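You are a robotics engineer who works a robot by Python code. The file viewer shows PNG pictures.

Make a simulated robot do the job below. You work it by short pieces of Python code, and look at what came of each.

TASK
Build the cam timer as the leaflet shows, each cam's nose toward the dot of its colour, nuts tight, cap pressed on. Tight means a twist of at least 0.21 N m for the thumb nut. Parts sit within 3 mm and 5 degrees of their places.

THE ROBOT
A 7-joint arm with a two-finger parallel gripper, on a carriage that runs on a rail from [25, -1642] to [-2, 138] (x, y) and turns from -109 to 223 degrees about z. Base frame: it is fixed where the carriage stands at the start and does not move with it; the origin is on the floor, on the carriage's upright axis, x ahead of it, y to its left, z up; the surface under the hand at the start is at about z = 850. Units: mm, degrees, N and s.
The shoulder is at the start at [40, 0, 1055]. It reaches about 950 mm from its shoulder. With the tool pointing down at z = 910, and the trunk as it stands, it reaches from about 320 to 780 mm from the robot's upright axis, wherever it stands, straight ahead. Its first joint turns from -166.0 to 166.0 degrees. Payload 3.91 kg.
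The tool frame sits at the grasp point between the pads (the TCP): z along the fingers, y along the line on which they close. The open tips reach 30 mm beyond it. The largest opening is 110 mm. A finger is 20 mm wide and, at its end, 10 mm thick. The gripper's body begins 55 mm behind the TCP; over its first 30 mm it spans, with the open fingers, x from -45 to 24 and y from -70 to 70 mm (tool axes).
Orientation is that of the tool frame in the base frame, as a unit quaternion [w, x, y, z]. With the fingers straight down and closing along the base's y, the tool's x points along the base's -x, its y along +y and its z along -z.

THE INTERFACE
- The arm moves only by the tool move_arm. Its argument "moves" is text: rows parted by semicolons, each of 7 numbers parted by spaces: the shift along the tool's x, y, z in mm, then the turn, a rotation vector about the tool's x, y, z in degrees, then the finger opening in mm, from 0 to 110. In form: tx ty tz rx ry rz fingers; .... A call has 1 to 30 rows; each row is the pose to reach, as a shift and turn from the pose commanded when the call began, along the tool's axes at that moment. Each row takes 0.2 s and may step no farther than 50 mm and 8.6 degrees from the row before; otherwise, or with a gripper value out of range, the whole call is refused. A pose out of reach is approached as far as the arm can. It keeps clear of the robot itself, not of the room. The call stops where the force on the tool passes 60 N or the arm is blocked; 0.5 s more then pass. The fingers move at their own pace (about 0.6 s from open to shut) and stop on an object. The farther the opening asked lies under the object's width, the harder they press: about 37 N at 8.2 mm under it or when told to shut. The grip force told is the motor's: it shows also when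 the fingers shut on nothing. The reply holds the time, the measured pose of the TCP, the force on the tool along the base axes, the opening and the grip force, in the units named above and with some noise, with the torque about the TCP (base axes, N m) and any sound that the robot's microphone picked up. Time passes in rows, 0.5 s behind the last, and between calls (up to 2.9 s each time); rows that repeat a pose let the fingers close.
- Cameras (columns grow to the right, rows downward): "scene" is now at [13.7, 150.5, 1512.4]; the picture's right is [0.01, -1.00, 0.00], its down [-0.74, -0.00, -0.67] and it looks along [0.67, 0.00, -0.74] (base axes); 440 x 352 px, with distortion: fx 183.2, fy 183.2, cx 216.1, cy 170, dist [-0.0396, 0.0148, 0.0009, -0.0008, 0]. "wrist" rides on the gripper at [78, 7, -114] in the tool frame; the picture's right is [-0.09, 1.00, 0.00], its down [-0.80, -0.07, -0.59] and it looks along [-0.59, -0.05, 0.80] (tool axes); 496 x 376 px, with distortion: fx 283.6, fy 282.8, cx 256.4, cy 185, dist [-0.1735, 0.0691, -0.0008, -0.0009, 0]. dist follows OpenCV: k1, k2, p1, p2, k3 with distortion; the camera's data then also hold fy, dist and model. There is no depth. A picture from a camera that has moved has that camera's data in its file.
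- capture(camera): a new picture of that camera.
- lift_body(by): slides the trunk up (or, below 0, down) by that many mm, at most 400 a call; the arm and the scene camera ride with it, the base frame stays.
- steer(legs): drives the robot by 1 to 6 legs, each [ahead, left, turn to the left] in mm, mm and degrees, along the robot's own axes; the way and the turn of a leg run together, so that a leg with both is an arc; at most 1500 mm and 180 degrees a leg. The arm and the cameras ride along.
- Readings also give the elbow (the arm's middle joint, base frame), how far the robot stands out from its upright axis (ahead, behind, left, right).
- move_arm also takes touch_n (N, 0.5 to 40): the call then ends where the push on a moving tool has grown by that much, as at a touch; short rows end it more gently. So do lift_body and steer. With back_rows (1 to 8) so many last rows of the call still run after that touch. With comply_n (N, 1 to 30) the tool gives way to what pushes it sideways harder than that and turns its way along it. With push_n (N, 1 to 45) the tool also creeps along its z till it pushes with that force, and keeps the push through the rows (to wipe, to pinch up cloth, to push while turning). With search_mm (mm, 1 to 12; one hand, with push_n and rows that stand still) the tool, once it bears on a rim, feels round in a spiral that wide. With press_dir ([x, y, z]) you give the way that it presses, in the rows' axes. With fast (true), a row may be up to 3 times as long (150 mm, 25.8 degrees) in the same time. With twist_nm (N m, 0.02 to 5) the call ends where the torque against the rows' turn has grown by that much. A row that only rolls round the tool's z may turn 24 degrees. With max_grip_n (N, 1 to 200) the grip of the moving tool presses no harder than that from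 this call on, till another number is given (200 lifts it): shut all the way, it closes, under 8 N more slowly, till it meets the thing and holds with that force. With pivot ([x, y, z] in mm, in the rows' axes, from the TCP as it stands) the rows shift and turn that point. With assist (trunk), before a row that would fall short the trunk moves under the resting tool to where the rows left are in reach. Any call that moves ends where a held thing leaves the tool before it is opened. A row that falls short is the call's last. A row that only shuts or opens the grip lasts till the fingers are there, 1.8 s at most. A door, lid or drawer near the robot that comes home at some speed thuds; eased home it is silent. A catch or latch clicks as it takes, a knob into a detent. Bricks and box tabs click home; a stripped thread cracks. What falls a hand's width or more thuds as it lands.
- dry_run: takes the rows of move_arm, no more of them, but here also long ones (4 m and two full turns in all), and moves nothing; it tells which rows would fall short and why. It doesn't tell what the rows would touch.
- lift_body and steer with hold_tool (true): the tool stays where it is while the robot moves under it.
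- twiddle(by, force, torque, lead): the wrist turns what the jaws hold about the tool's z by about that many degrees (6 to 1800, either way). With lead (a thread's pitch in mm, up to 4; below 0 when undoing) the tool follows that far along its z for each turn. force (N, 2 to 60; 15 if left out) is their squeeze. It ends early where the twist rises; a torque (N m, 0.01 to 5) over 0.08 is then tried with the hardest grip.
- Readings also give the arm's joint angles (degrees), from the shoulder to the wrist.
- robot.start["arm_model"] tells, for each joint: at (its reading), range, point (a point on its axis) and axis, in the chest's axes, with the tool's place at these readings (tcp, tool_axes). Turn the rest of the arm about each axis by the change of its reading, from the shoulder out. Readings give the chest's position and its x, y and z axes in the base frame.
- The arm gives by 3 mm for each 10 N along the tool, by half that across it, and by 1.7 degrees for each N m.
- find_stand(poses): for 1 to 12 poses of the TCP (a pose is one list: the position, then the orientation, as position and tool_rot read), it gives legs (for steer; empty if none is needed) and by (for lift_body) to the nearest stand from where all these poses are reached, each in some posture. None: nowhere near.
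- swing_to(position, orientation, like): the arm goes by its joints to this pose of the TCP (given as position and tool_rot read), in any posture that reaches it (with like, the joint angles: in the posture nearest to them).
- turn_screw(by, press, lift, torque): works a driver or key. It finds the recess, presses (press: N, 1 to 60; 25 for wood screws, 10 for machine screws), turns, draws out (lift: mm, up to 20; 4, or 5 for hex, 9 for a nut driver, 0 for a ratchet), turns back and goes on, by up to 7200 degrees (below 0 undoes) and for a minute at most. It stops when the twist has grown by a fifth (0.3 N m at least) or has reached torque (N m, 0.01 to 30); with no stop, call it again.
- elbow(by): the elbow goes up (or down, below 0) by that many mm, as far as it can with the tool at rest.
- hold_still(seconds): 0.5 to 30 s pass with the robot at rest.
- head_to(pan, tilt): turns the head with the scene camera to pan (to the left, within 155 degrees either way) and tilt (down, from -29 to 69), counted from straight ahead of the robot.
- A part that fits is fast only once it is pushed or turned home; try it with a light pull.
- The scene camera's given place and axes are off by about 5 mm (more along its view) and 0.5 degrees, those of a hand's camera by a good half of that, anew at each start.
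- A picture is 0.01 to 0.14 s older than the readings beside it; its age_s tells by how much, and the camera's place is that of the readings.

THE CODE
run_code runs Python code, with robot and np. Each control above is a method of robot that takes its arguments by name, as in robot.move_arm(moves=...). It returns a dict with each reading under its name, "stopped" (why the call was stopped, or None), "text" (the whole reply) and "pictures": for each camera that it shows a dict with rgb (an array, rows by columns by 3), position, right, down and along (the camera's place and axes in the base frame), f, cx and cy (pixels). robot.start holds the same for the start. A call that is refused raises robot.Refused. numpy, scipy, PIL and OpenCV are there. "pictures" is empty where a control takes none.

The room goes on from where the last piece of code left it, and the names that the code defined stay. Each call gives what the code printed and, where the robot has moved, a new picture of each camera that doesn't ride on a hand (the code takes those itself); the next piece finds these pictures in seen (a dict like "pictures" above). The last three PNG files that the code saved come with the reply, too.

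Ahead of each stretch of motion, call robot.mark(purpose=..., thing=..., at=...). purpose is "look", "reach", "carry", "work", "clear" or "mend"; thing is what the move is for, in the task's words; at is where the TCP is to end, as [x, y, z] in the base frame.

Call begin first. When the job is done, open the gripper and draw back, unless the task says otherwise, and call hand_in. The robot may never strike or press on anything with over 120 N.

Request:
begin()

```text
The code runs in /workdir/runs/start0.
time: 0.0
position: [481.1, -98.6, 1175.7]
tool_rot: [0.0, -0.001, 1.0, 0.0]
force: [0.1, 0.4, -0.4]
wrist_torque: [0.0, 0.0, -0.01]
finger_gap: 110.5
gripper_force: 0.1
joint angles: [-0.4, 8.7, -14.8, 94.6, 2.3, 77.0, -14.8]
elbow: [133.6, -8.3, 1426.4]
trunk travel left (down, up): [-500.0, 90.0]
robot x, y, heading: [1.1, 0.4, 0.2]
stands out: [529.0, 209.0, 350.0, 1853.0]
chest position: [0.1, -0.1, 1054.9]
chest axes: [[1.0, 0.0, 0.0], [0.0, 1.0, 0.0], [0.0, 0.0, 1.0]]
head pan, tilt: [0.4, 47.9]
at 0 s; pictures: scene
```

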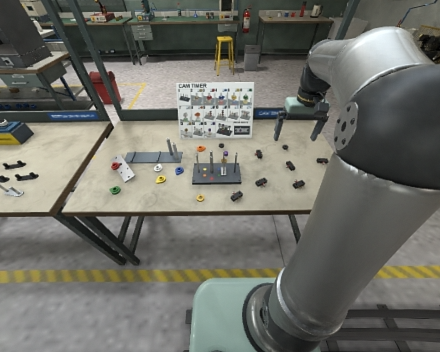

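```python
import numpy as np, cv2
from PIL import Image
print(robot.start.keys())
for k,v in robot.start.items():
    if k not in ('pictures','text'): print(k,v)
r=robot.capture(camera='scene'); 
print(r.keys()); print(r['text'])
p=r['pictures']['scene']
print({k:v for k,v in p.items() if k!='rgb'})
im=Image.fromarray(p['rgb']); 
im.crop((90,70,350,220)).resize((1560,900),Image.LANCZOS).save('s0.png')
r=robot.capture(camera='wrist'); w=r['pictures']['wrist']
print({k:v for k,v in w.items() if k!='rgb'})
Image.fromarray(w['rgb']).resize((1488,1128),Image.LANCZOS).save('w0.png')
```

```text
dict_keys(['stopped', 'text', 'time', 'position', 'tool_rot', 'force', 'wrist_torque', 'finger_gap', 'gripper_force', 'joint angles', 'elbow', 'trunk travel left (down, up)', 'robot x, y, heading', 'stands out', 'chest position', 'chest axes', 'head pan, tilt', 'pictures', 'arm_model'])
stopped None
time 0.0
position [481.1, -98.6, 1175.7]
tool_rot [0.0, -0.001, 1.0, 0.0]
force [0.1, 0.4, -0.4]
wrist_torque [0.0, 0.0, -0.01]
finger_gap 110.5
gripper_force 0.1
joint angles [-0.4, 8.7, -14.8, 94.6, 2.3, 77.0, -14.8]
elbow [133.6, -8.3, 1426.4]
trunk travel left (down, up) [-500.0, 90.0]
robot x, y, heading [1.1, 0.4, 0.2]
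stands out [529.0, 209.0, 350.0, 1853.0]
chest position [0.1, -0.1, 1054.9]
chest axes [[1.0, 0.0, 0.0], [0.0, 1.0, 0.0], [0.0, 0.0, 1.0]]
head pan, tilt [0.4, 47.9]
arm_model {'at': [-0.42, 8.73, -14.83, 94.58, 2.29, 76.99, -14.76], 'range': [[-164.0, 164.0], [-84.0, 118.0], [-147.0, 147.0], [2.0, 147.0], [-164.0, 164.0], [-115.0, 115.0], [-172.0, 172.0]], 'point': [[40.0, 0.0, -160.0], [40.0, 0.0, 0.0], [57.3, 0.1, 112.7], [133.9, -9.0, 370.0], [251.0, -38.3, 380.9], [481.7, -99.0, 325.8], [481.7, -99.0, 255.8]], 'axis': [[0.0, 0.0, -1.0], [-0.0074, 1.0, 0.0], [0.1518, 0.0011, 0.9884], [0.2458, 0.9685, -0.0388], [0.9422, -0.2481, -0.2251], [0.2547, 0.967, 0.0], [0.0, 0.0, -1.0]], 'slides': [False, False, False, False, False, False, False], 'tcp': [481.7, -99.0, 120.8], 'tool_axes': [[-1.0, -0.0001, 0.0], [-0.0001, 1.0, 0.0], [0.0, 0.0, -1.0]]}
dict_keys(['stopped', 'text', 'taken', 'pictures'])
taken
{'position': array([  13.7,  150.5, 1512.4]), 'right': array([ 0.0062, -1.    ,  0.    ]), 'down': array([-0.7419, -0.0046, -0.6705]), 'along': array([ 0.6705,  0.0041, -0.7419]), 'f': 183.2, 'cx': 216.1, 'cy': 170.0, 'fy': 183.2, 'dist': array([-0.0396,  0.0148,  0.0009, -0.0008,  0.    ]), 'model': 'radial', 'age_s': 0.042}
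{'position': array([ 402.6,  -91.5, 1289.3]), 'right': array([ 8.790e-02,  9.961e-01, -7.000e-04]), 'down': array([ 0.8006, -0.0702,  0.5951]), 'along': array([ 0.5927, -0.0528, -0.8037]), 'f': 283.6, 'cx': 256.4, 'cy': 185.0, 'fy': 282.8, 'dist': array([-0.1735,  0.0691, -0.0008, -0.0009,  0.    ]), 'model': 'radial', 'age_s': 0.033}
at 0 s; pictures: s0.png, w0.png
```

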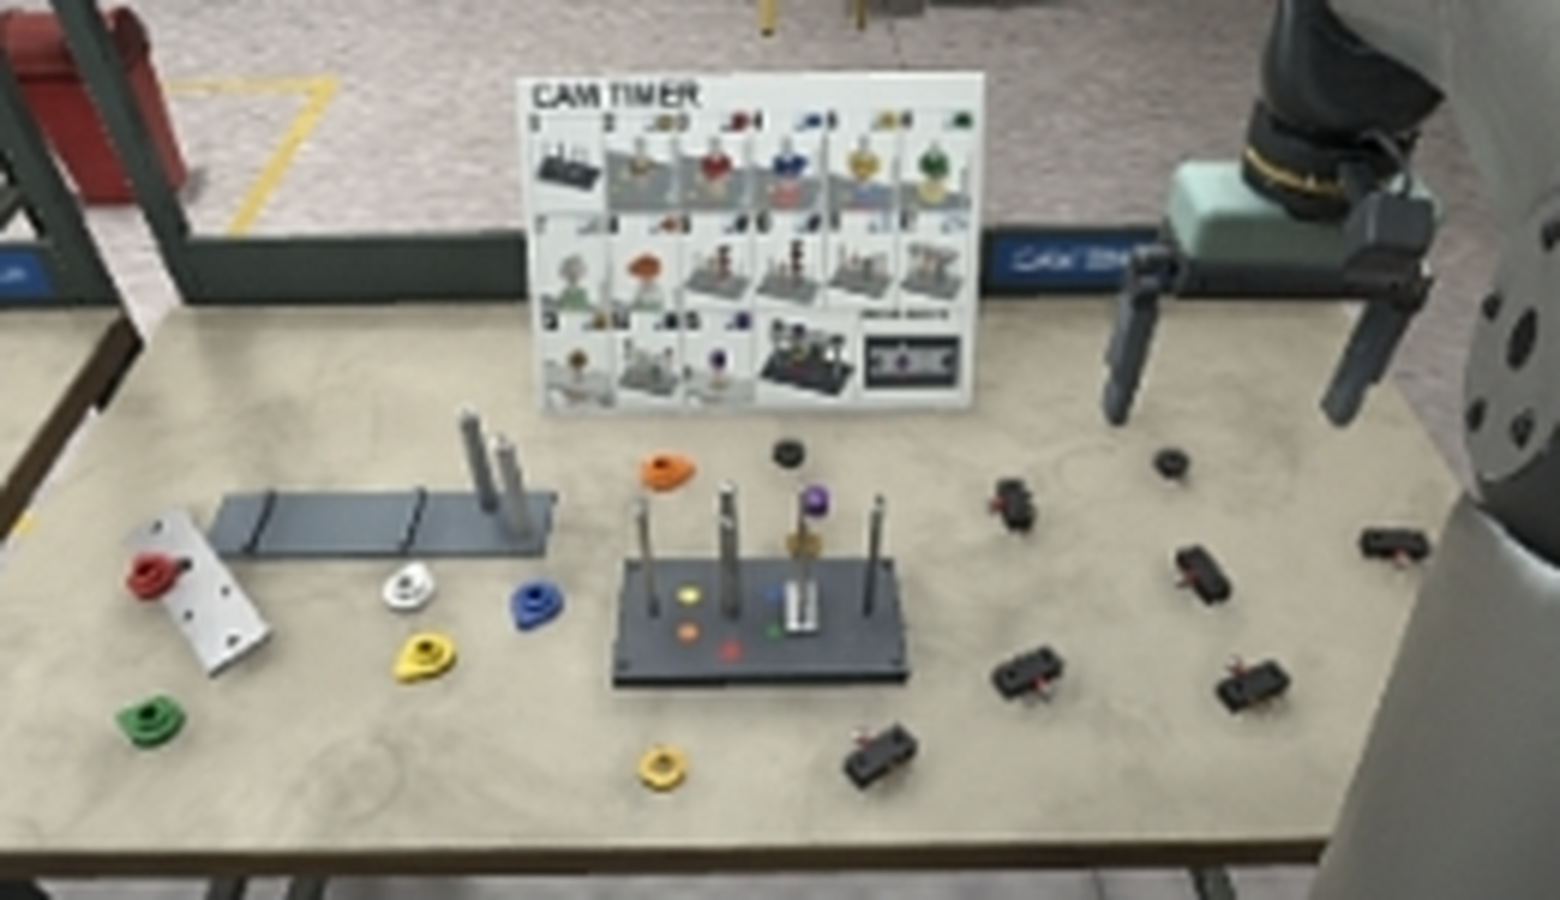

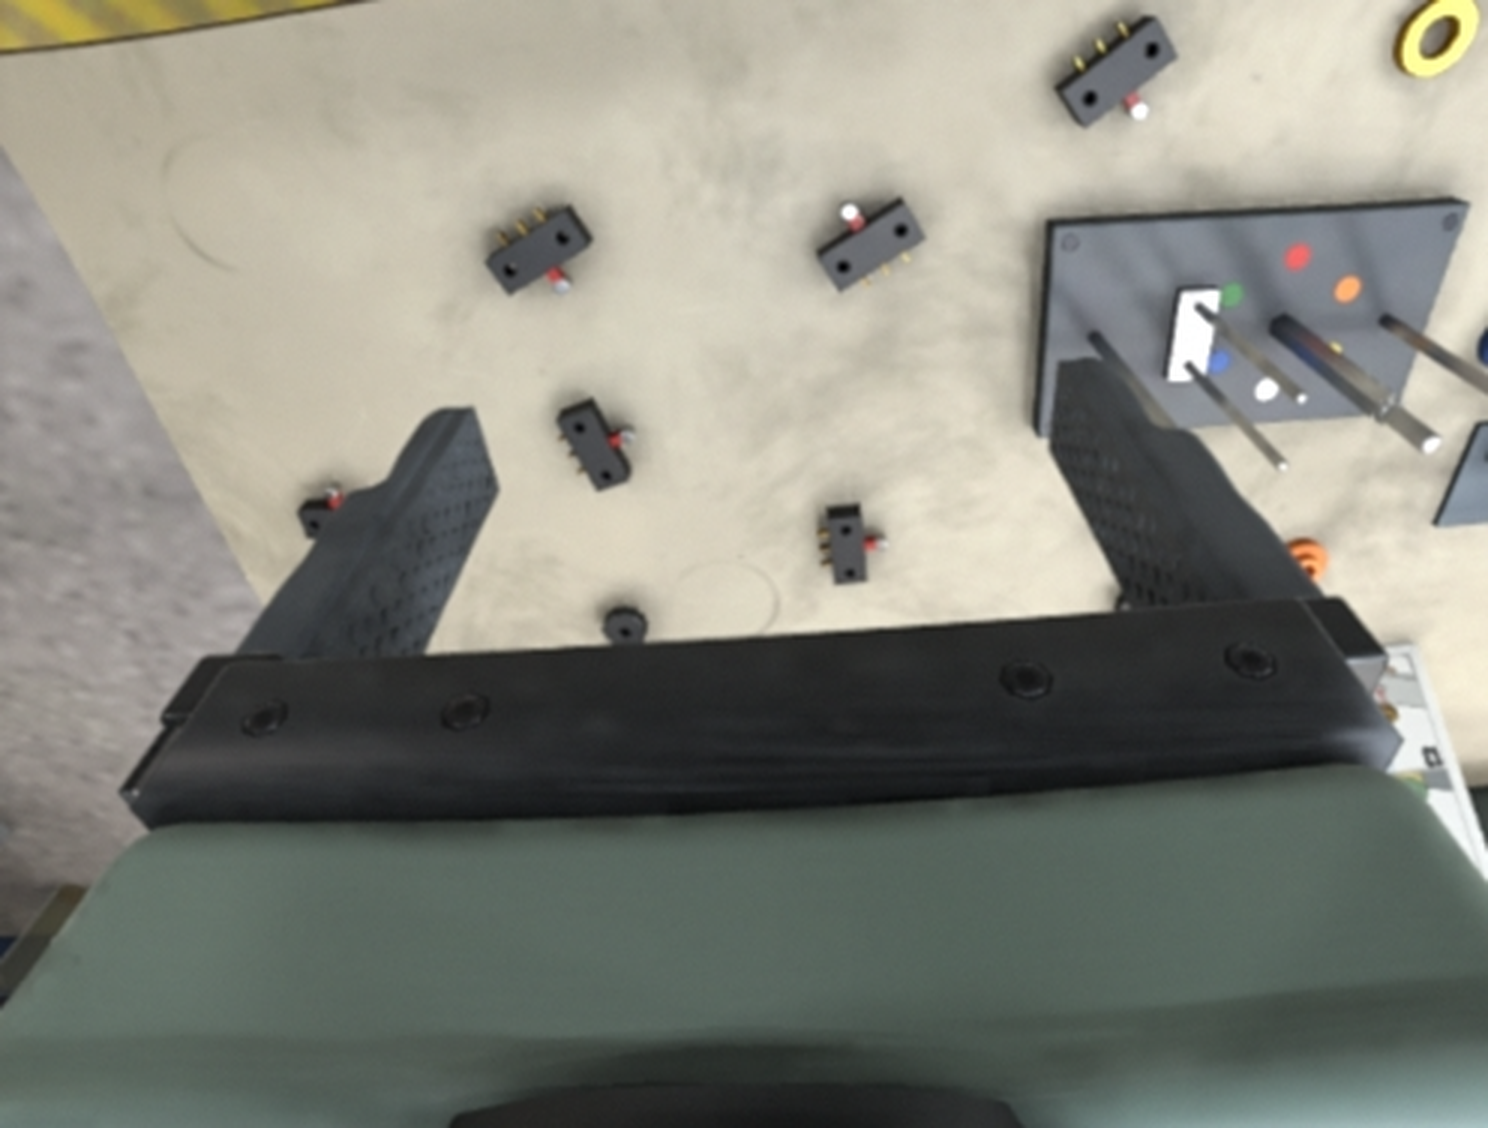

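```python
from scipy.spatial.transform import Rotation as Rot
import pickle, time
np.set_printoptions(precision=2, suppress=True, linewidth=150)
def cap(cam='wrist', n=4):
    ps=[robot.capture(camera=cam)['pictures'][cam] for _ in range(n)]
    p=dict(ps[-1]); p['rgb']=np.mean([q['rgb'].astype(np.float32) for q in ps],0)
    p['position']=np.mean([q['position'] for q in ps],0)
    for k in ('right','down','along'): p[k]=np.mean([q[k] for q in ps],0)
    return p
def Rc(p):
    M=np.array([p['right'],p['down'],p['along']]); U,_,V=np.linalg.svd(M); return U@V
def Kc(p): return np.array([[p['f'],0,p['cx']],[0,p['fy'],p['cy']],[0,0,1.]])
def proj(p,X):
    X=np.asarray(X,float); sh=X.shape[:-1]
    c=(X.reshape(-1,3)-p['position'])@Rc(p).T
    x=c[:,0]/c[:,2]; y=c[:,1]/c[:,2]; k1,k2,p1,p2,k3=p['dist']; r2=x*x+y*y
    s=1+k1*r2+k2*r2**2+k3*r2**3
    xd=x*s+2*p1*x*y+p2*(r2+2*x*x); yd=y*s+p1*(r2+2*y*y)+2*p2*x*y
    o=np.stack([p['f']*xd+p['cx'],p['fy']*yd+p['cy']],-1); o[c[:,2]<=1]=-1e4
    return o.reshape(sh+(2,))
def ray(p,uv):
    uv=np.asarray(uv,float).reshape(-1,1,2)
    n=cv2.undistortPointsIter(uv,Kc(p),np.asarray(p['dist']),None,None,(3,100,1e-9)).reshape(-1,2)
    d=np.c_[n,np.ones(len(n))]@Rc(p); return d/np.linalg.norm(d,axis=1,keepdims=True)
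def onz(p,uv,z):
    d=ray(p,uv); t=(z-p['position'][2])/d[:,2]; return (p['position']+d*t[:,None]).squeeze()
def tri(obs):
    A=np.zeros((3,3));b=np.zeros(3)
    for p,uv in obs:
        d=ray(p,uv)[0]; M=np.eye(3)-np.outer(d,d); A+=M; b+=M@p['position']
    X=np.linalg.solve(A,b); return X,[np.round(proj(p,X)-np.asarray(uv),2) for p,uv in obs]
def u8(a): return np.clip(a,0,255).astype(np.uint8)
def warp(p,O,a,b,W,H):
    j,i=np.meshgrid(np.arange(W),np.arange(H)); X=O+j[...,None]*a+i[...,None]*b
    uv=proj(p,X).astype(np.float32)
    return cv2.remap(p['rgb'].astype(np.float32),uv[...,0],uv[...,1],cv2.INTER_CUBIC)
def top(p,xr,yr,z,s=2,grid=50,name=None,gain=1.0,gamma=1.0):
    # picture: up=+x, left=+y
    W=int((yr[1]-yr[0])*s);H=int((xr[1]-xr[0])*s)
    im=warp(p,np.array([xr[1],yr[1],z],float),np.array([0,-1/s,0]),np.array([-1/s,0,0]),W,H)
    im=u8(255*(np.clip(im*gain,0,255)/255)**gamma).copy()
    if grid:
        for x in np.arange(np.ceil(xr[0]/grid)*grid,xr[1],grid):
            r=int(round((xr[1]-x)*s)); cv2.line(im,(0,r),(12,r),(255,0,0),1); cv2.putText(im,'%g'%x,(14,r+4),0,0.45,(255,0,0),1)
            for y in np.arange(np.ceil(yr[0]/grid)*grid,yr[1],grid):
                c=int(round((yr[1]-y)*s)); cv2.drawMarker(im,(c,r),(0,255,255),cv2.MARKER_CROSS,5,1)
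        for y in np.arange(np.ceil(yr[0]/grid)*grid,yr[1],grid):
            c=int(round((yr[1]-y)*s)); cv2.line(im,(c,0),(c,12),(255,0,0),1); cv2.putText(im,'%g'%y,(c-12,26),0,0.45,(255,0,0),1)
    if name: Image.fromarray(im).save(name)
    return im
def crop(p,box,s,name=None,gamma=1.0,ticks=True):
    u0,v0,u1,v1=box
    j,i=np.meshgrid(np.arange(int((u1-u0)*s)),np.arange(int((v1-v0)*s)))
    im=cv2.remap(p['rgb'].astype(np.float32),(u0+j/s).astype(np.float32),(v0+i/s).astype(np.float32),cv2.INTER_CUBIC)
    im=u8(255*(np.clip(im,0,255)/255)**gamma).copy()
    if ticks:
        st=10 if s>=5 else 20 if s>=3 else 50
        for u in range(int(np.ceil(u0/st))*st,int(u1),st):
            c=int(round((u-u0)*s)); cv2.line(im,(c,0),(c,8),(255,0,0),1); cv2.putText(im,str(u),(c-12,22),0,0.4,(255,0,0),1)
        for v in range(int(np.ceil(v0/st))*st,int(v1),st):
            c=int(round((v-v0)*s)); cv2.line(im,(0,c),(8,c),(255,0,0),1); cv2.putText(im,str(v),(10,c+4),0,0.4,(255,0,0),1)
    if name: Image.fromarray(im).save(name)
    return im
S0=cap('scene',12); W0=cap('wrist',8)
top(S0,(400,1000),(-350,650),850,s=1.6,name='a.png')
top(W0,(400,900),(-350,300),850,s=2.2,name='b.png')
crop(S0,(170,76,262,144),14,'c.png')
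```

```text
at 0 s; pictures: a.png, b.png, c.png
```

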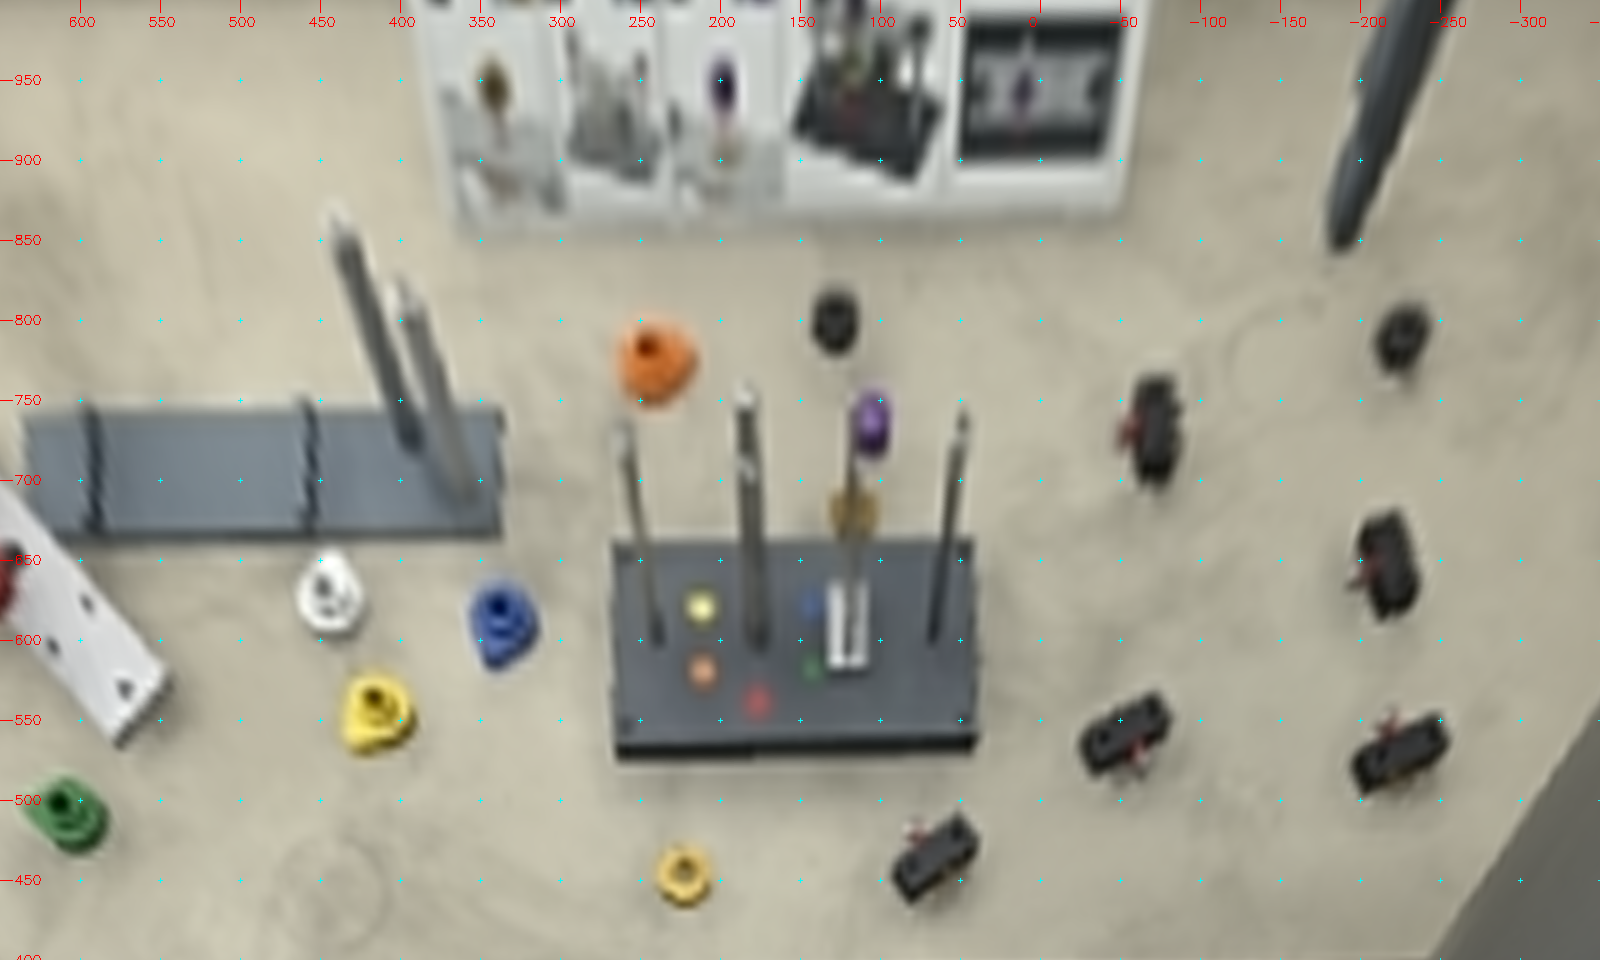

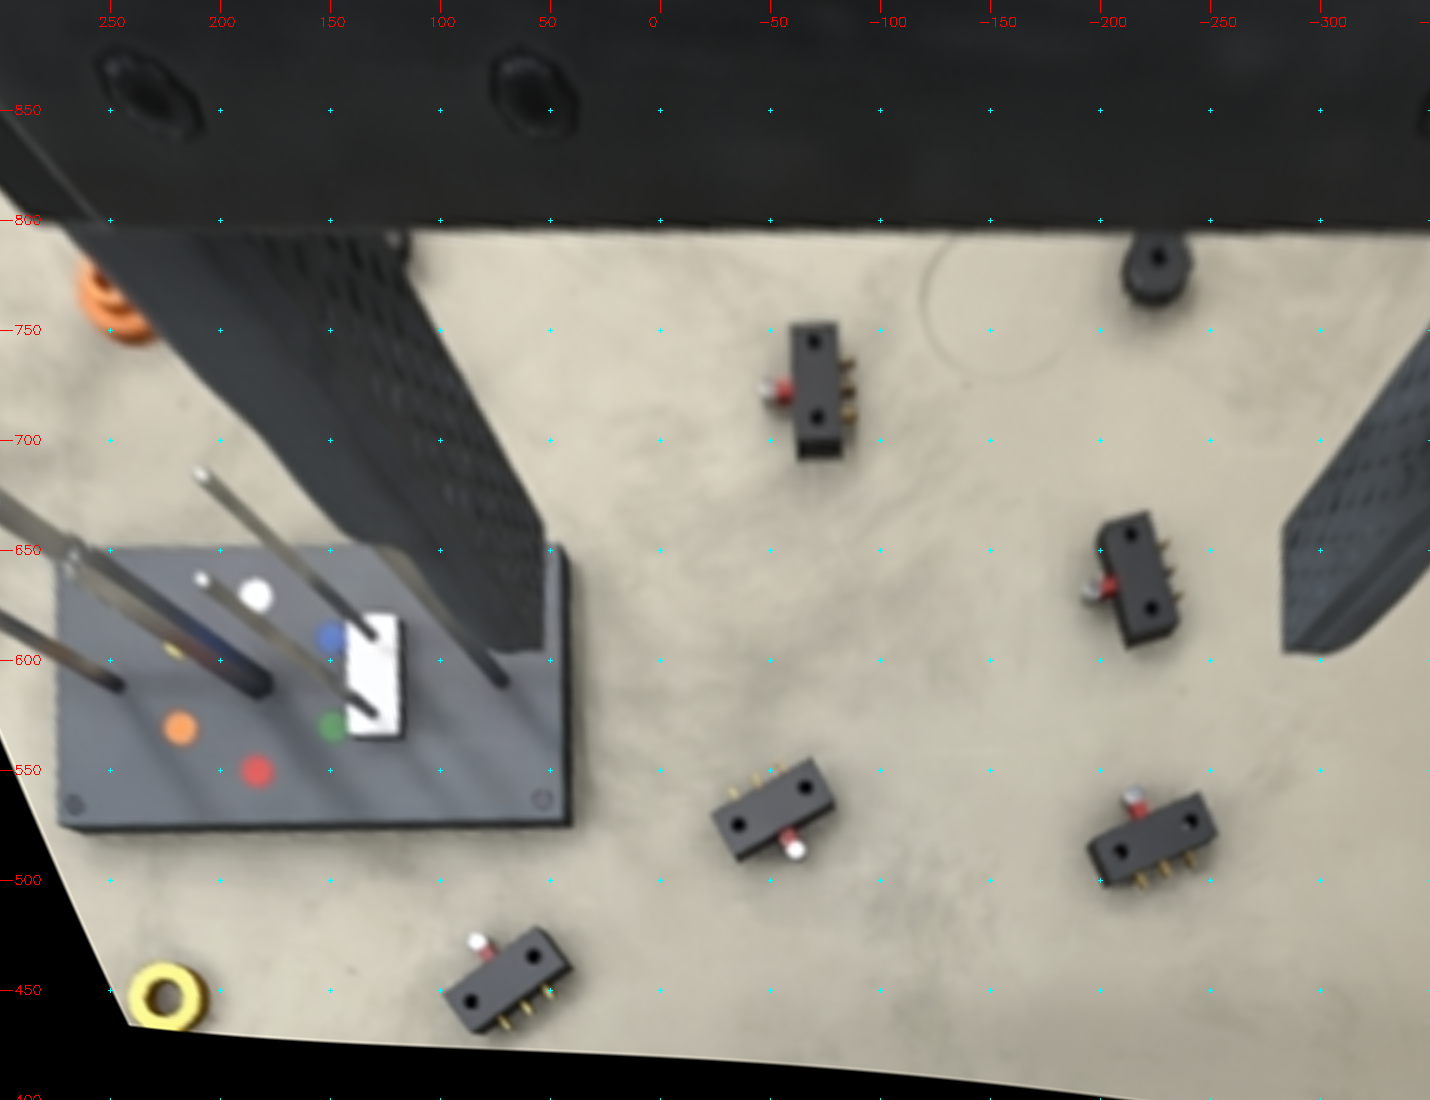

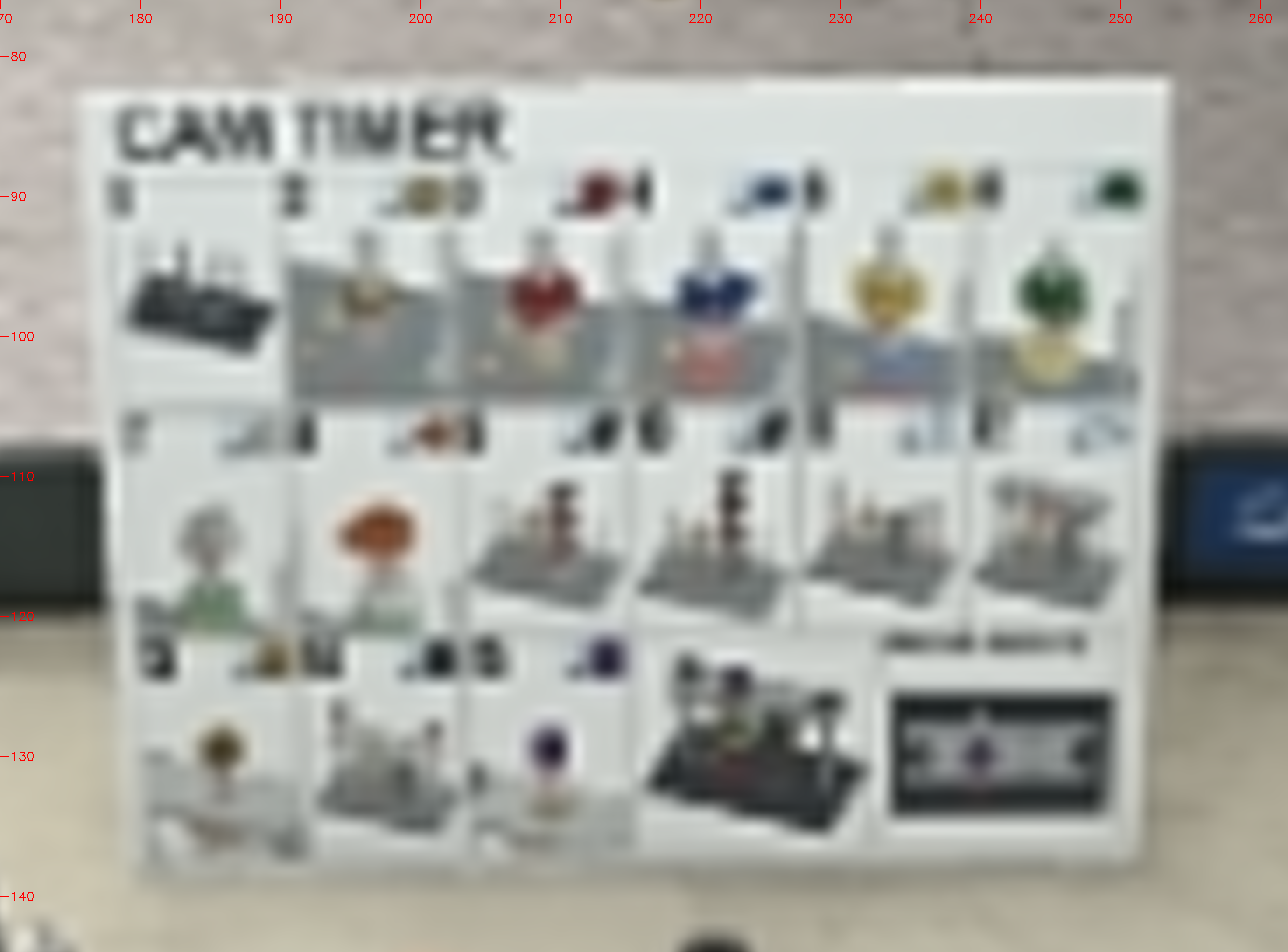

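```python
bl=onz(S0,(180,137.7),850); br=onz(S0,(251.6,137.0),850); print(bl,br,np.linalg.norm(bl-br))
d1=ray(S0,(175.8,82.6))[0]; d2=ray(S0,(253.7,81.6))[0]
w=np.linalg.norm(bl-br)
for t in np.arange(900,1150,10):
    A=S0['position']+d1*t; B=onz(S0,(253.7,81.6),A[2])
    if abs(np.linalg.norm(A-B)-w)<6: print(A,B,np.linalg.norm(A-B),np.linalg.norm(A-bl))
# rough triangulation of base features between the two cameras
def s_(c,r): return (90+(c+.5)/6-.5,70+(r+.5)/6-.5)
def w_(c,r): return ((c+.5)/3-.5,(r+.5)/3-.5)
for n,a,b in [('red',(731,651),(1297,257)),('orange',(688,632),(1347,289)),('shafttop',(728,485),(1430,442)),('pin far',(803,493),(1283,465)),('ring',(662,764),(1440,38)),('nut',(1172,460),(625,630)),('sw',(1028,668),(872,247))]:
    print(n,tri([(S0,s_(*a)),(W0,w_(*b))]))
for n,a,z in [('red',(150,572),875),('green',(150,712),865),('yellow',(428,652),865),('white',(410,583),865),('blue',(537,597),865),('orange',(664,465),865),('sw6',(1394,541),865),('nut1',(789,452),862),('cap',(815,497),868),('tn',(805,543),860),('p1',(487,512),855),('p2',(517,535),855),('pl1',(157,525),856),('pl2',(233,640),856)]:
    print(n,onz(S0,s_(*a),z))
crop(S0,(100,120,200,200),14,'a.png')
```

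```text
[864.35 365.66 850.  ] [873.7  -51.76 850.  ] 417.52984716583575
[ 993.3   368.38 1113.25] [1009.33  -43.44 1113.25] 412.13389551709923 293.1504053137863
[1002.37  370.4  1109.56] [1018.55  -45.23 1109.56] 415.94995010522047 294.00921932291646
[1011.44  372.42 1105.86] [1027.77  -47.03 1105.86] 419.76600469334176 295.20447482737154
red (array([545.65, 174.25, 866.52]), [array([0.2 , 0.31]), array([0.68, 0.83])])
orange (array([564.49, 207.98, 866.45]), [array([0.18, 0.31]), array([0.63, 0.82])])
shafttop (array([584.31, 174.68, 999.  ]), [array([0.23, 0.59]), array([1.13, 1.78])])
pin far (array([602.85, 122.21, 977.48]), [array([0.06, 0.15]), array([0.27, 0.44])])
ring (array([447.17, 220.64, 860.35]), [array([0.24, 0.33]), array([0.84, 0.9 ])])
nut (array([ 767.05, -218.13,  869.66]), [array([0.43, 0.35]), array([1.16, 0.91])])
sw (array([529.43, -50.28, 867.59]), [array([0.43, 0.33]), array([1.28, 0.97])])
red [620.34 647.59 875.  ]
green [487.8  601.11 865.  ]
yellow [546.26 407.04 865.  ]
white [618.42 436.81 865.  ]
blue [603.65 331.46 865.  ]
orange [764.35 240.33 865.  ]
sw6 [ 672.81 -384.1   865.  ]
nut1 [786.54 128.   862.  ]
cap [719.52 106.43 868.  ]
tn [671.03 115.92 860.  ]
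p1 [712.95 392.37 855.  ]
p2 [684.4  361.63 855.  ]
pl1 [694.84 677.88 856.  ]
pl2 [564.83 567.66 856.  ]
at 0 s; pictures: a.png
```

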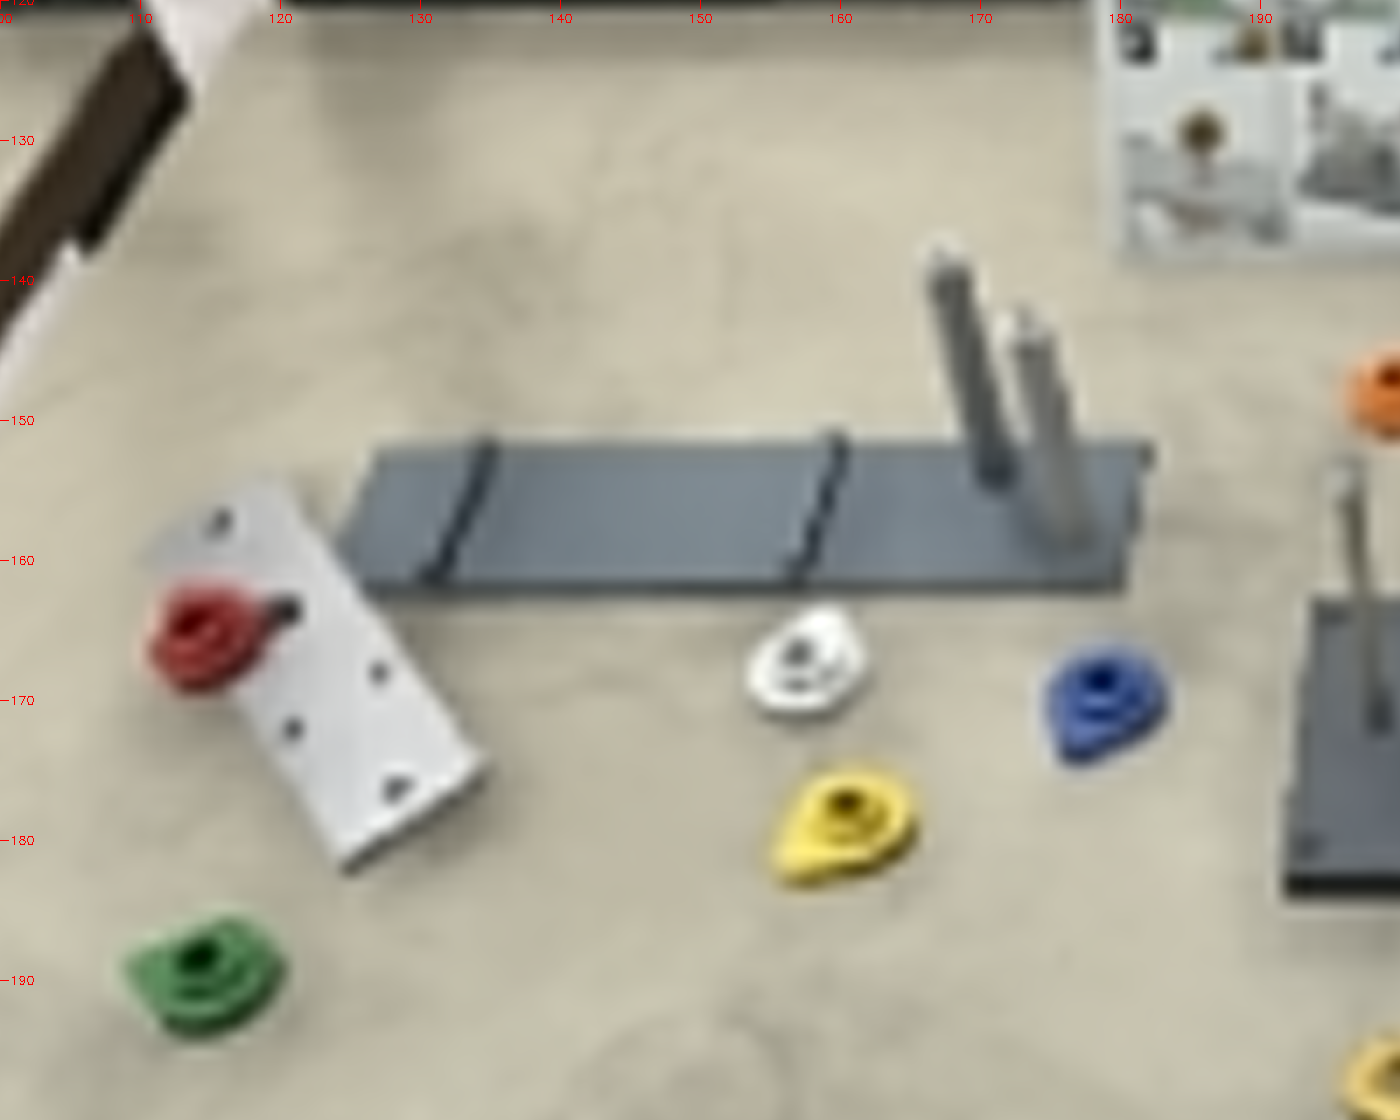

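```python
ps=[robot.capture(camera='wrist')['pictures']['wrist'] for _ in range(4)]
for q in ps: print(q['position'],np.round(q['right'],4).tolist(),np.round(q['along'],4).tolist())
print(np.std([q['rgb'].astype(float) for q in ps],0).mean())
def q2R(q): return Rot.from_quat([q[1],q[2],q[3],q[0]]).as_matrix()
def R2q(R): q=Rot.from_matrix(R).as_quat(); return [float(q[3]),float(q[0]),float(q[1]),float(q[2])]
def Rz(a): return Rot.from_euler('z',a,degrees=True).as_matrix()
def Ry(a): return Rot.from_euler('y',a,degrees=True).as_matrix()
def Rx(a): return Rot.from_euler('x',a,degrees=True).as_matrix()
D0=np.diag([-1.,1,-1])
def RD(yaw=0,pitch=0,roll=0): return Rz(yaw)@Ry(-pitch)@Rx(roll)@D0   # pitch>0: fingers point forward (away from the camera side)
print(RD(0,40))
LAST=robot.start
print(Rc(W0)@q2R(LAST['tool_rot']), q2R(LAST['tool_rot']).T@(W0['position']-LAST['position']))
for P,R in [([620,648,900],RD(40,0)),([620,648,900],RD(40,15)),([673,-384,890],RD(0,0)),([787,128,890],RD(0,0)),([767,-218,890],RD(0,0))]:
    r=robot.find_stand(poses=[list(P)+R2q(R)]); print(P,r['text'])
```

```text
[ 402.6  -91.5 1289.3] [0.0879, 0.9961, -0.0007] [0.5927, -0.0528, -0.8037]
[ 402.6  -91.5 1289.3] [0.0879, 0.9961, -0.0007] [0.5927, -0.0528, -0.8037]
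[ 402.6  -91.5 1289.3] [0.0879, 0.9961, -0.0007] [0.5927, -0.0528, -0.8037]
[ 402.6  -91.5 1289.3] [0.0879, 0.9961, -0.0007] [0.5927, -0.0528, -0.8037]
1.6079065283460816
[[-0.77  0.    0.64]
 [ 0.    1.    0.  ]
 [-0.64  0.   -0.77]]
[[-0.09  1.    0.  ]
 [-0.8  -0.07 -0.6 ]
 [-0.59 -0.05  0.8 ]] [  78.49    7.26 -113.6 ]
[620, 648, 900] legs: None
by: None
[620, 648, 900] legs: None
by: None
[673, -384, 890] legs: [[4.7, -311.4, 0.0]]
by: 0.0
[787, 128, 890] legs: None
by: None
[767, -218, 890] legs: None
by: None
at 0 s; pictures: scene
```

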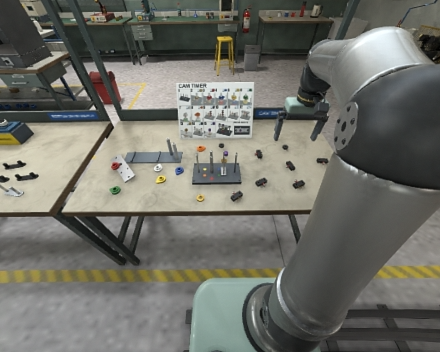

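```python
from scipy.spatial.transform import Slerp
from scipy.ndimage import gaussian_filter1d
LOG=[]
def upd(r,show=True):
    global LAST
    LAST=r; LOG.append({k:v for k,v in r.items() if k!='pictures'})
    if show: print('t',r.get('time'),'pos',r['position'],'F',r['force'],'T',r['wrist_torque'],'gap',r['finger_gap'],'gf',r['gripper_force'],'J',r['joint angles'],'stop',r['stopped'], {k:r[k] for k in r if 'sound' in k or 'hear' in k})
    return r
def pose(): return np.array(LAST['position'],float), q2R(LAST['tool_rot'])
GAP=110.
def path(way,v=40.,w=7.5,sig=0.8,start=None):
    """way: list of (pos,R,gap). rows on a rounded path with eased ends"""
    P0,R0=start or pose()
    Ps=[P0]+[np.asarray(a[0],float) for a in way]; Rs=[R0]+[a[1] for a in way]; Gs=[GAP]+[a[2] for a in way]
    T=[0]
    for i in range(1,len(Ps)):
        vv=way[i-1][3] if len(way[i-1])>3 else v
        T.append(T[-1]+max(np.linalg.norm(Ps[i]-Ps[i-1])/vv, np.degrees(Rot.from_matrix(Rs[i-1].T@Rs[i]).magnitude())/w,0.3))
    T=np.array(T); pad=2*sig; n=int(np.ceil(T[-1]+2*pad*0.75)); 
    tt=np.linspace(-pad*0.75,T[-1]+pad*0.75,n*20+1); tc=np.clip(tt,0,T[-1])
    P=np.stack([np.interp(tc,T,np.array(Ps)[:,k]) for k in range(3)],1); G=np.interp(tc,T,Gs)
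    Q=Slerp(T,Rot.from_matrix(np.array(Rs)))(tc).as_quat()
    for i in range(1,len(Q)):
        if Q[i]@Q[i-1]<0: Q[i]*=-1
    if sig>0:
        s=sig/(tt[1]-tt[0])*0.6; P=gaussian_filter1d(P,s,axis=0,mode='nearest'); Q=gaussian_filter1d(Q,s,axis=0,mode='nearest')
    out=[(P[i],Rot.from_quat(Q[i]).as_matrix(),G[i]) for i in range(20,len(tt),20)]
    out[-1]=(Ps[-1],Rs[-1],Gs[-1]); return out
def rows(pts,start=None):
    P0,R0=start or pose(); o=[]
    for P,R,g in pts:
        t=R0.T@(np.asarray(P)-P0); rv=np.degrees(Rot.from_matrix(R0.T@R).as_rotvec())
        o.append(' '.join('%.3f'%x for x in [*t,*rv,min(110,max(0,g))]))
    return '; '.join(o)
def go(way,v=40.,w=7.5,sig=0.8,show=True,**kw):
    global GAP
    pts=path(way,v,w,sig); st=pose()
    while pts:
        n=len(pts) if len(pts)<=30 else int(np.ceil(len(pts)/np.ceil(len(pts)/30)))
        ch,pts=pts[:n],pts[n:]
        r=upd(robot.move_arm(moves=rows(ch,st),**kw),show and not pts); GAP=ch[-1][2]; st=ch[-1][:2]
        if r['stopped']: print('STOP:',r['text']); break
    return r
def dry(way,v=40.,w=7.5):
    pts=path(way,v,w,0.8)
    if len(pts)>30: pts=[pts[int(round(i))] for i in np.linspace(0,len(pts)-1,30)]
    print(robot.dry_run(moves=rows(pts))['text'])
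robot.mark(purpose='look',thing='leaflet',at=[830,153,1075])
r=upd(robot.steer(legs=[[-2,137,0]])); print(r['text'])
S1=cap('scene',8); W1=cap('wrist',6)
crop(W1,(0,0,496,240),3,'a.png')
dry([([830,153,1075],RD(0,40),110)])
```

```text
t 1.5 pos [479.2, 37.9, 1175.8] F [-0.7, 0.1, 0.6] T [-0.02, 0.02, -0.05] gap 110.5 gf 0.1 J [-0.4, 8.7, -14.8, 94.6, 2.3, 77.0, -14.8] stop None {}
time: 1.5
position: [479.2, 37.9, 1175.8]
tool_rot: [0.0, -0.001, 1.0, 0.0]
force: [-0.7, 0.1, 0.6]
wrist_torque: [-0.02, 0.02, -0.05]
finger_gap: 110.5
gripper_force: 0.1
joint angles: [-0.4, 8.7, -14.8, 94.6, 2.3, 77.0, -14.8]
elbow: [132.0, 126.8, 1422.9]
trunk travel left (down, up): [-500.0, 90.0]
robot x, y, heading: [-0.5, 134.6, -0.3]
stands out: [529.0, 209.0, 241.0, 1990.0]
chest position: [-0.3, 136.8, 1055.3]
chest axes: [[1.0, 0.0, 0.0], [0.0, 1.0, -0.0001], [0.0, 0.0001, 1.0]]
head pan, tilt: [0.4, 47.9]
every row is in reach
at 2 s; pictures: scene, a.png
```

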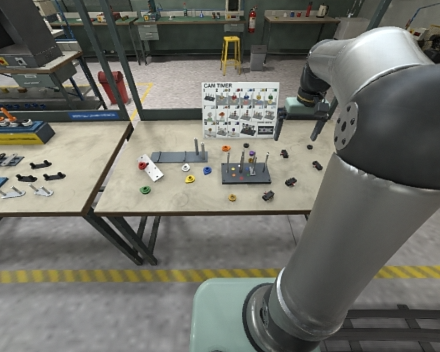

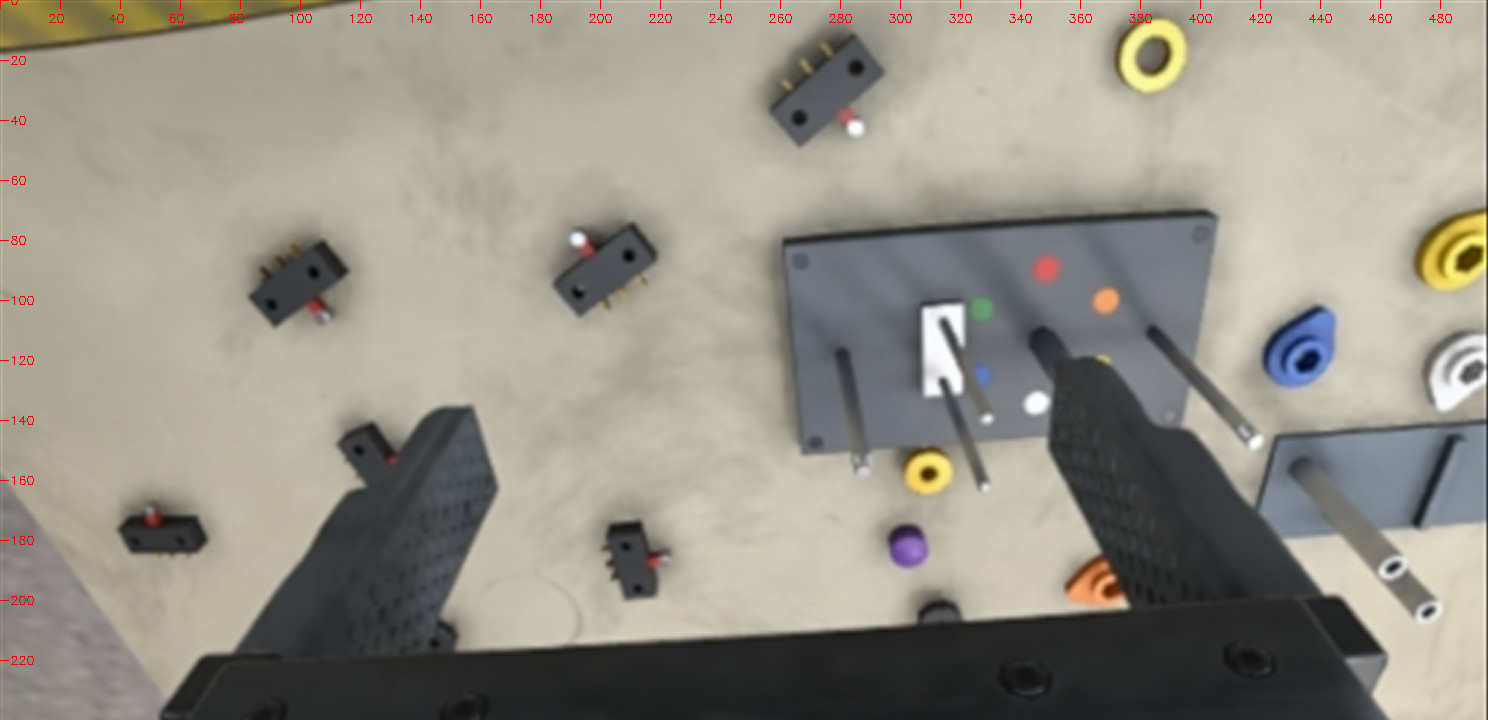

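```python
robot.mark(purpose='look',thing='leaflet',at=[800,150,1035])
go([([690,120,1130],RD(0,27),110),([800,150,1035],RD(0,38),110)])
W2=cap('wrist',12)
def leaf(p,s=3.5,name='a.png',box=(0,420,0,297)):
    BL=np.array([864.35,365.66,850.]);BR=np.array([873.7,-51.76,850.]);TL=np.array([1007,371.4,1107.])
    a=(BR-BL)/np.linalg.norm(BR-BL); b=TL-BL; b-=a*(a@b); b/=np.linalg.norm(b)
    im=warp(p,BL+a*box[0]+b*box[3],a/s,-b/s,int((box[1]-box[0])*s),int((box[3]-box[2])*s))
    Image.fromarray(u8(im)).save(name)
leaf(W2,3.7,'a.png',(-10,430,-20,260))
```

```text
t 4.4 pos [801.1, 149.8, 1035.8] F [-0.5, 0.5, -0.1] T [0.0, 0.01, 0.01] gap 110.5 gf 0.0 J [-6.1, 44.1, -8.7, 69.3, 9.6, 29.1, -4.6] stop None {}
at 4 s; pictures: scene, a.png
```

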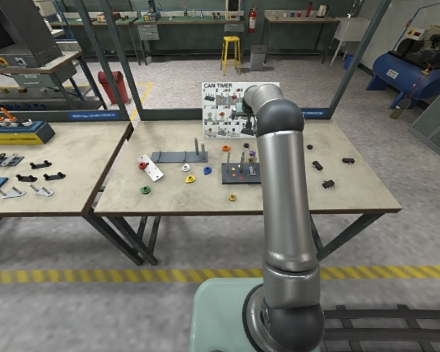

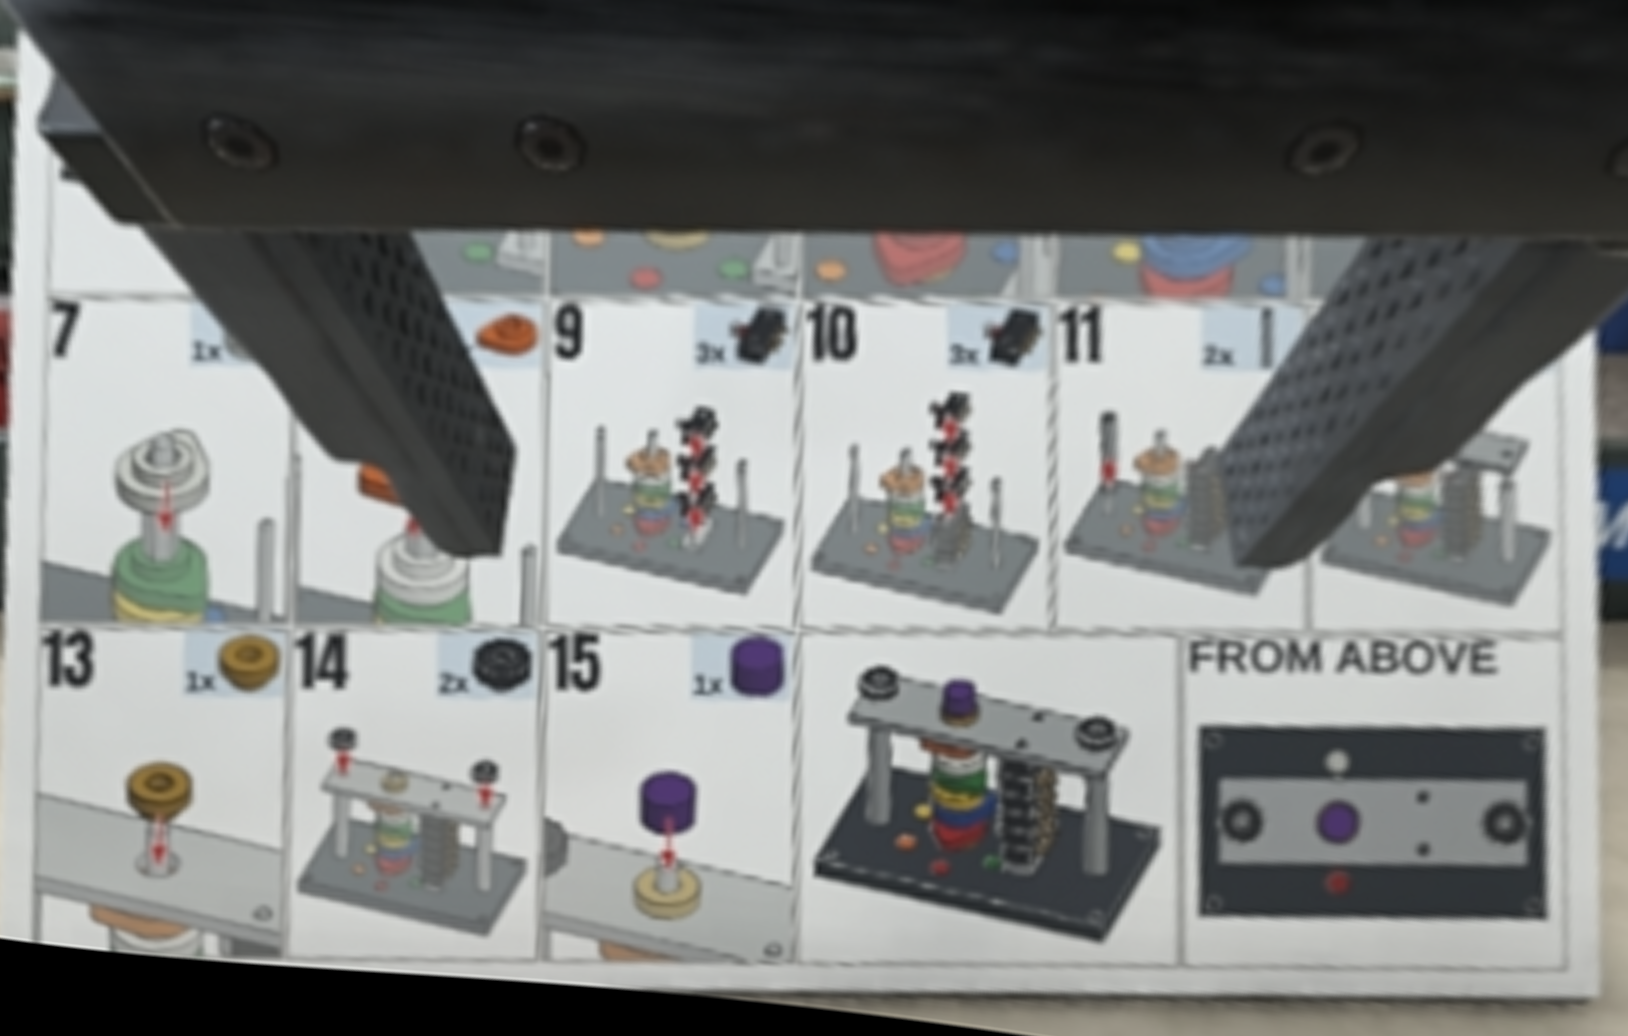

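```python
leaf(W2,7,'a.png',(0,215,-5,175))
leaf(W2,7,'b.png',(200,425,-5,175))
S2=cap('scene',8)
crop(W2,(0,0,496,240),3,'c.png')
```

```text
at 4 s; pictures: a.png, b.png, c.png
```

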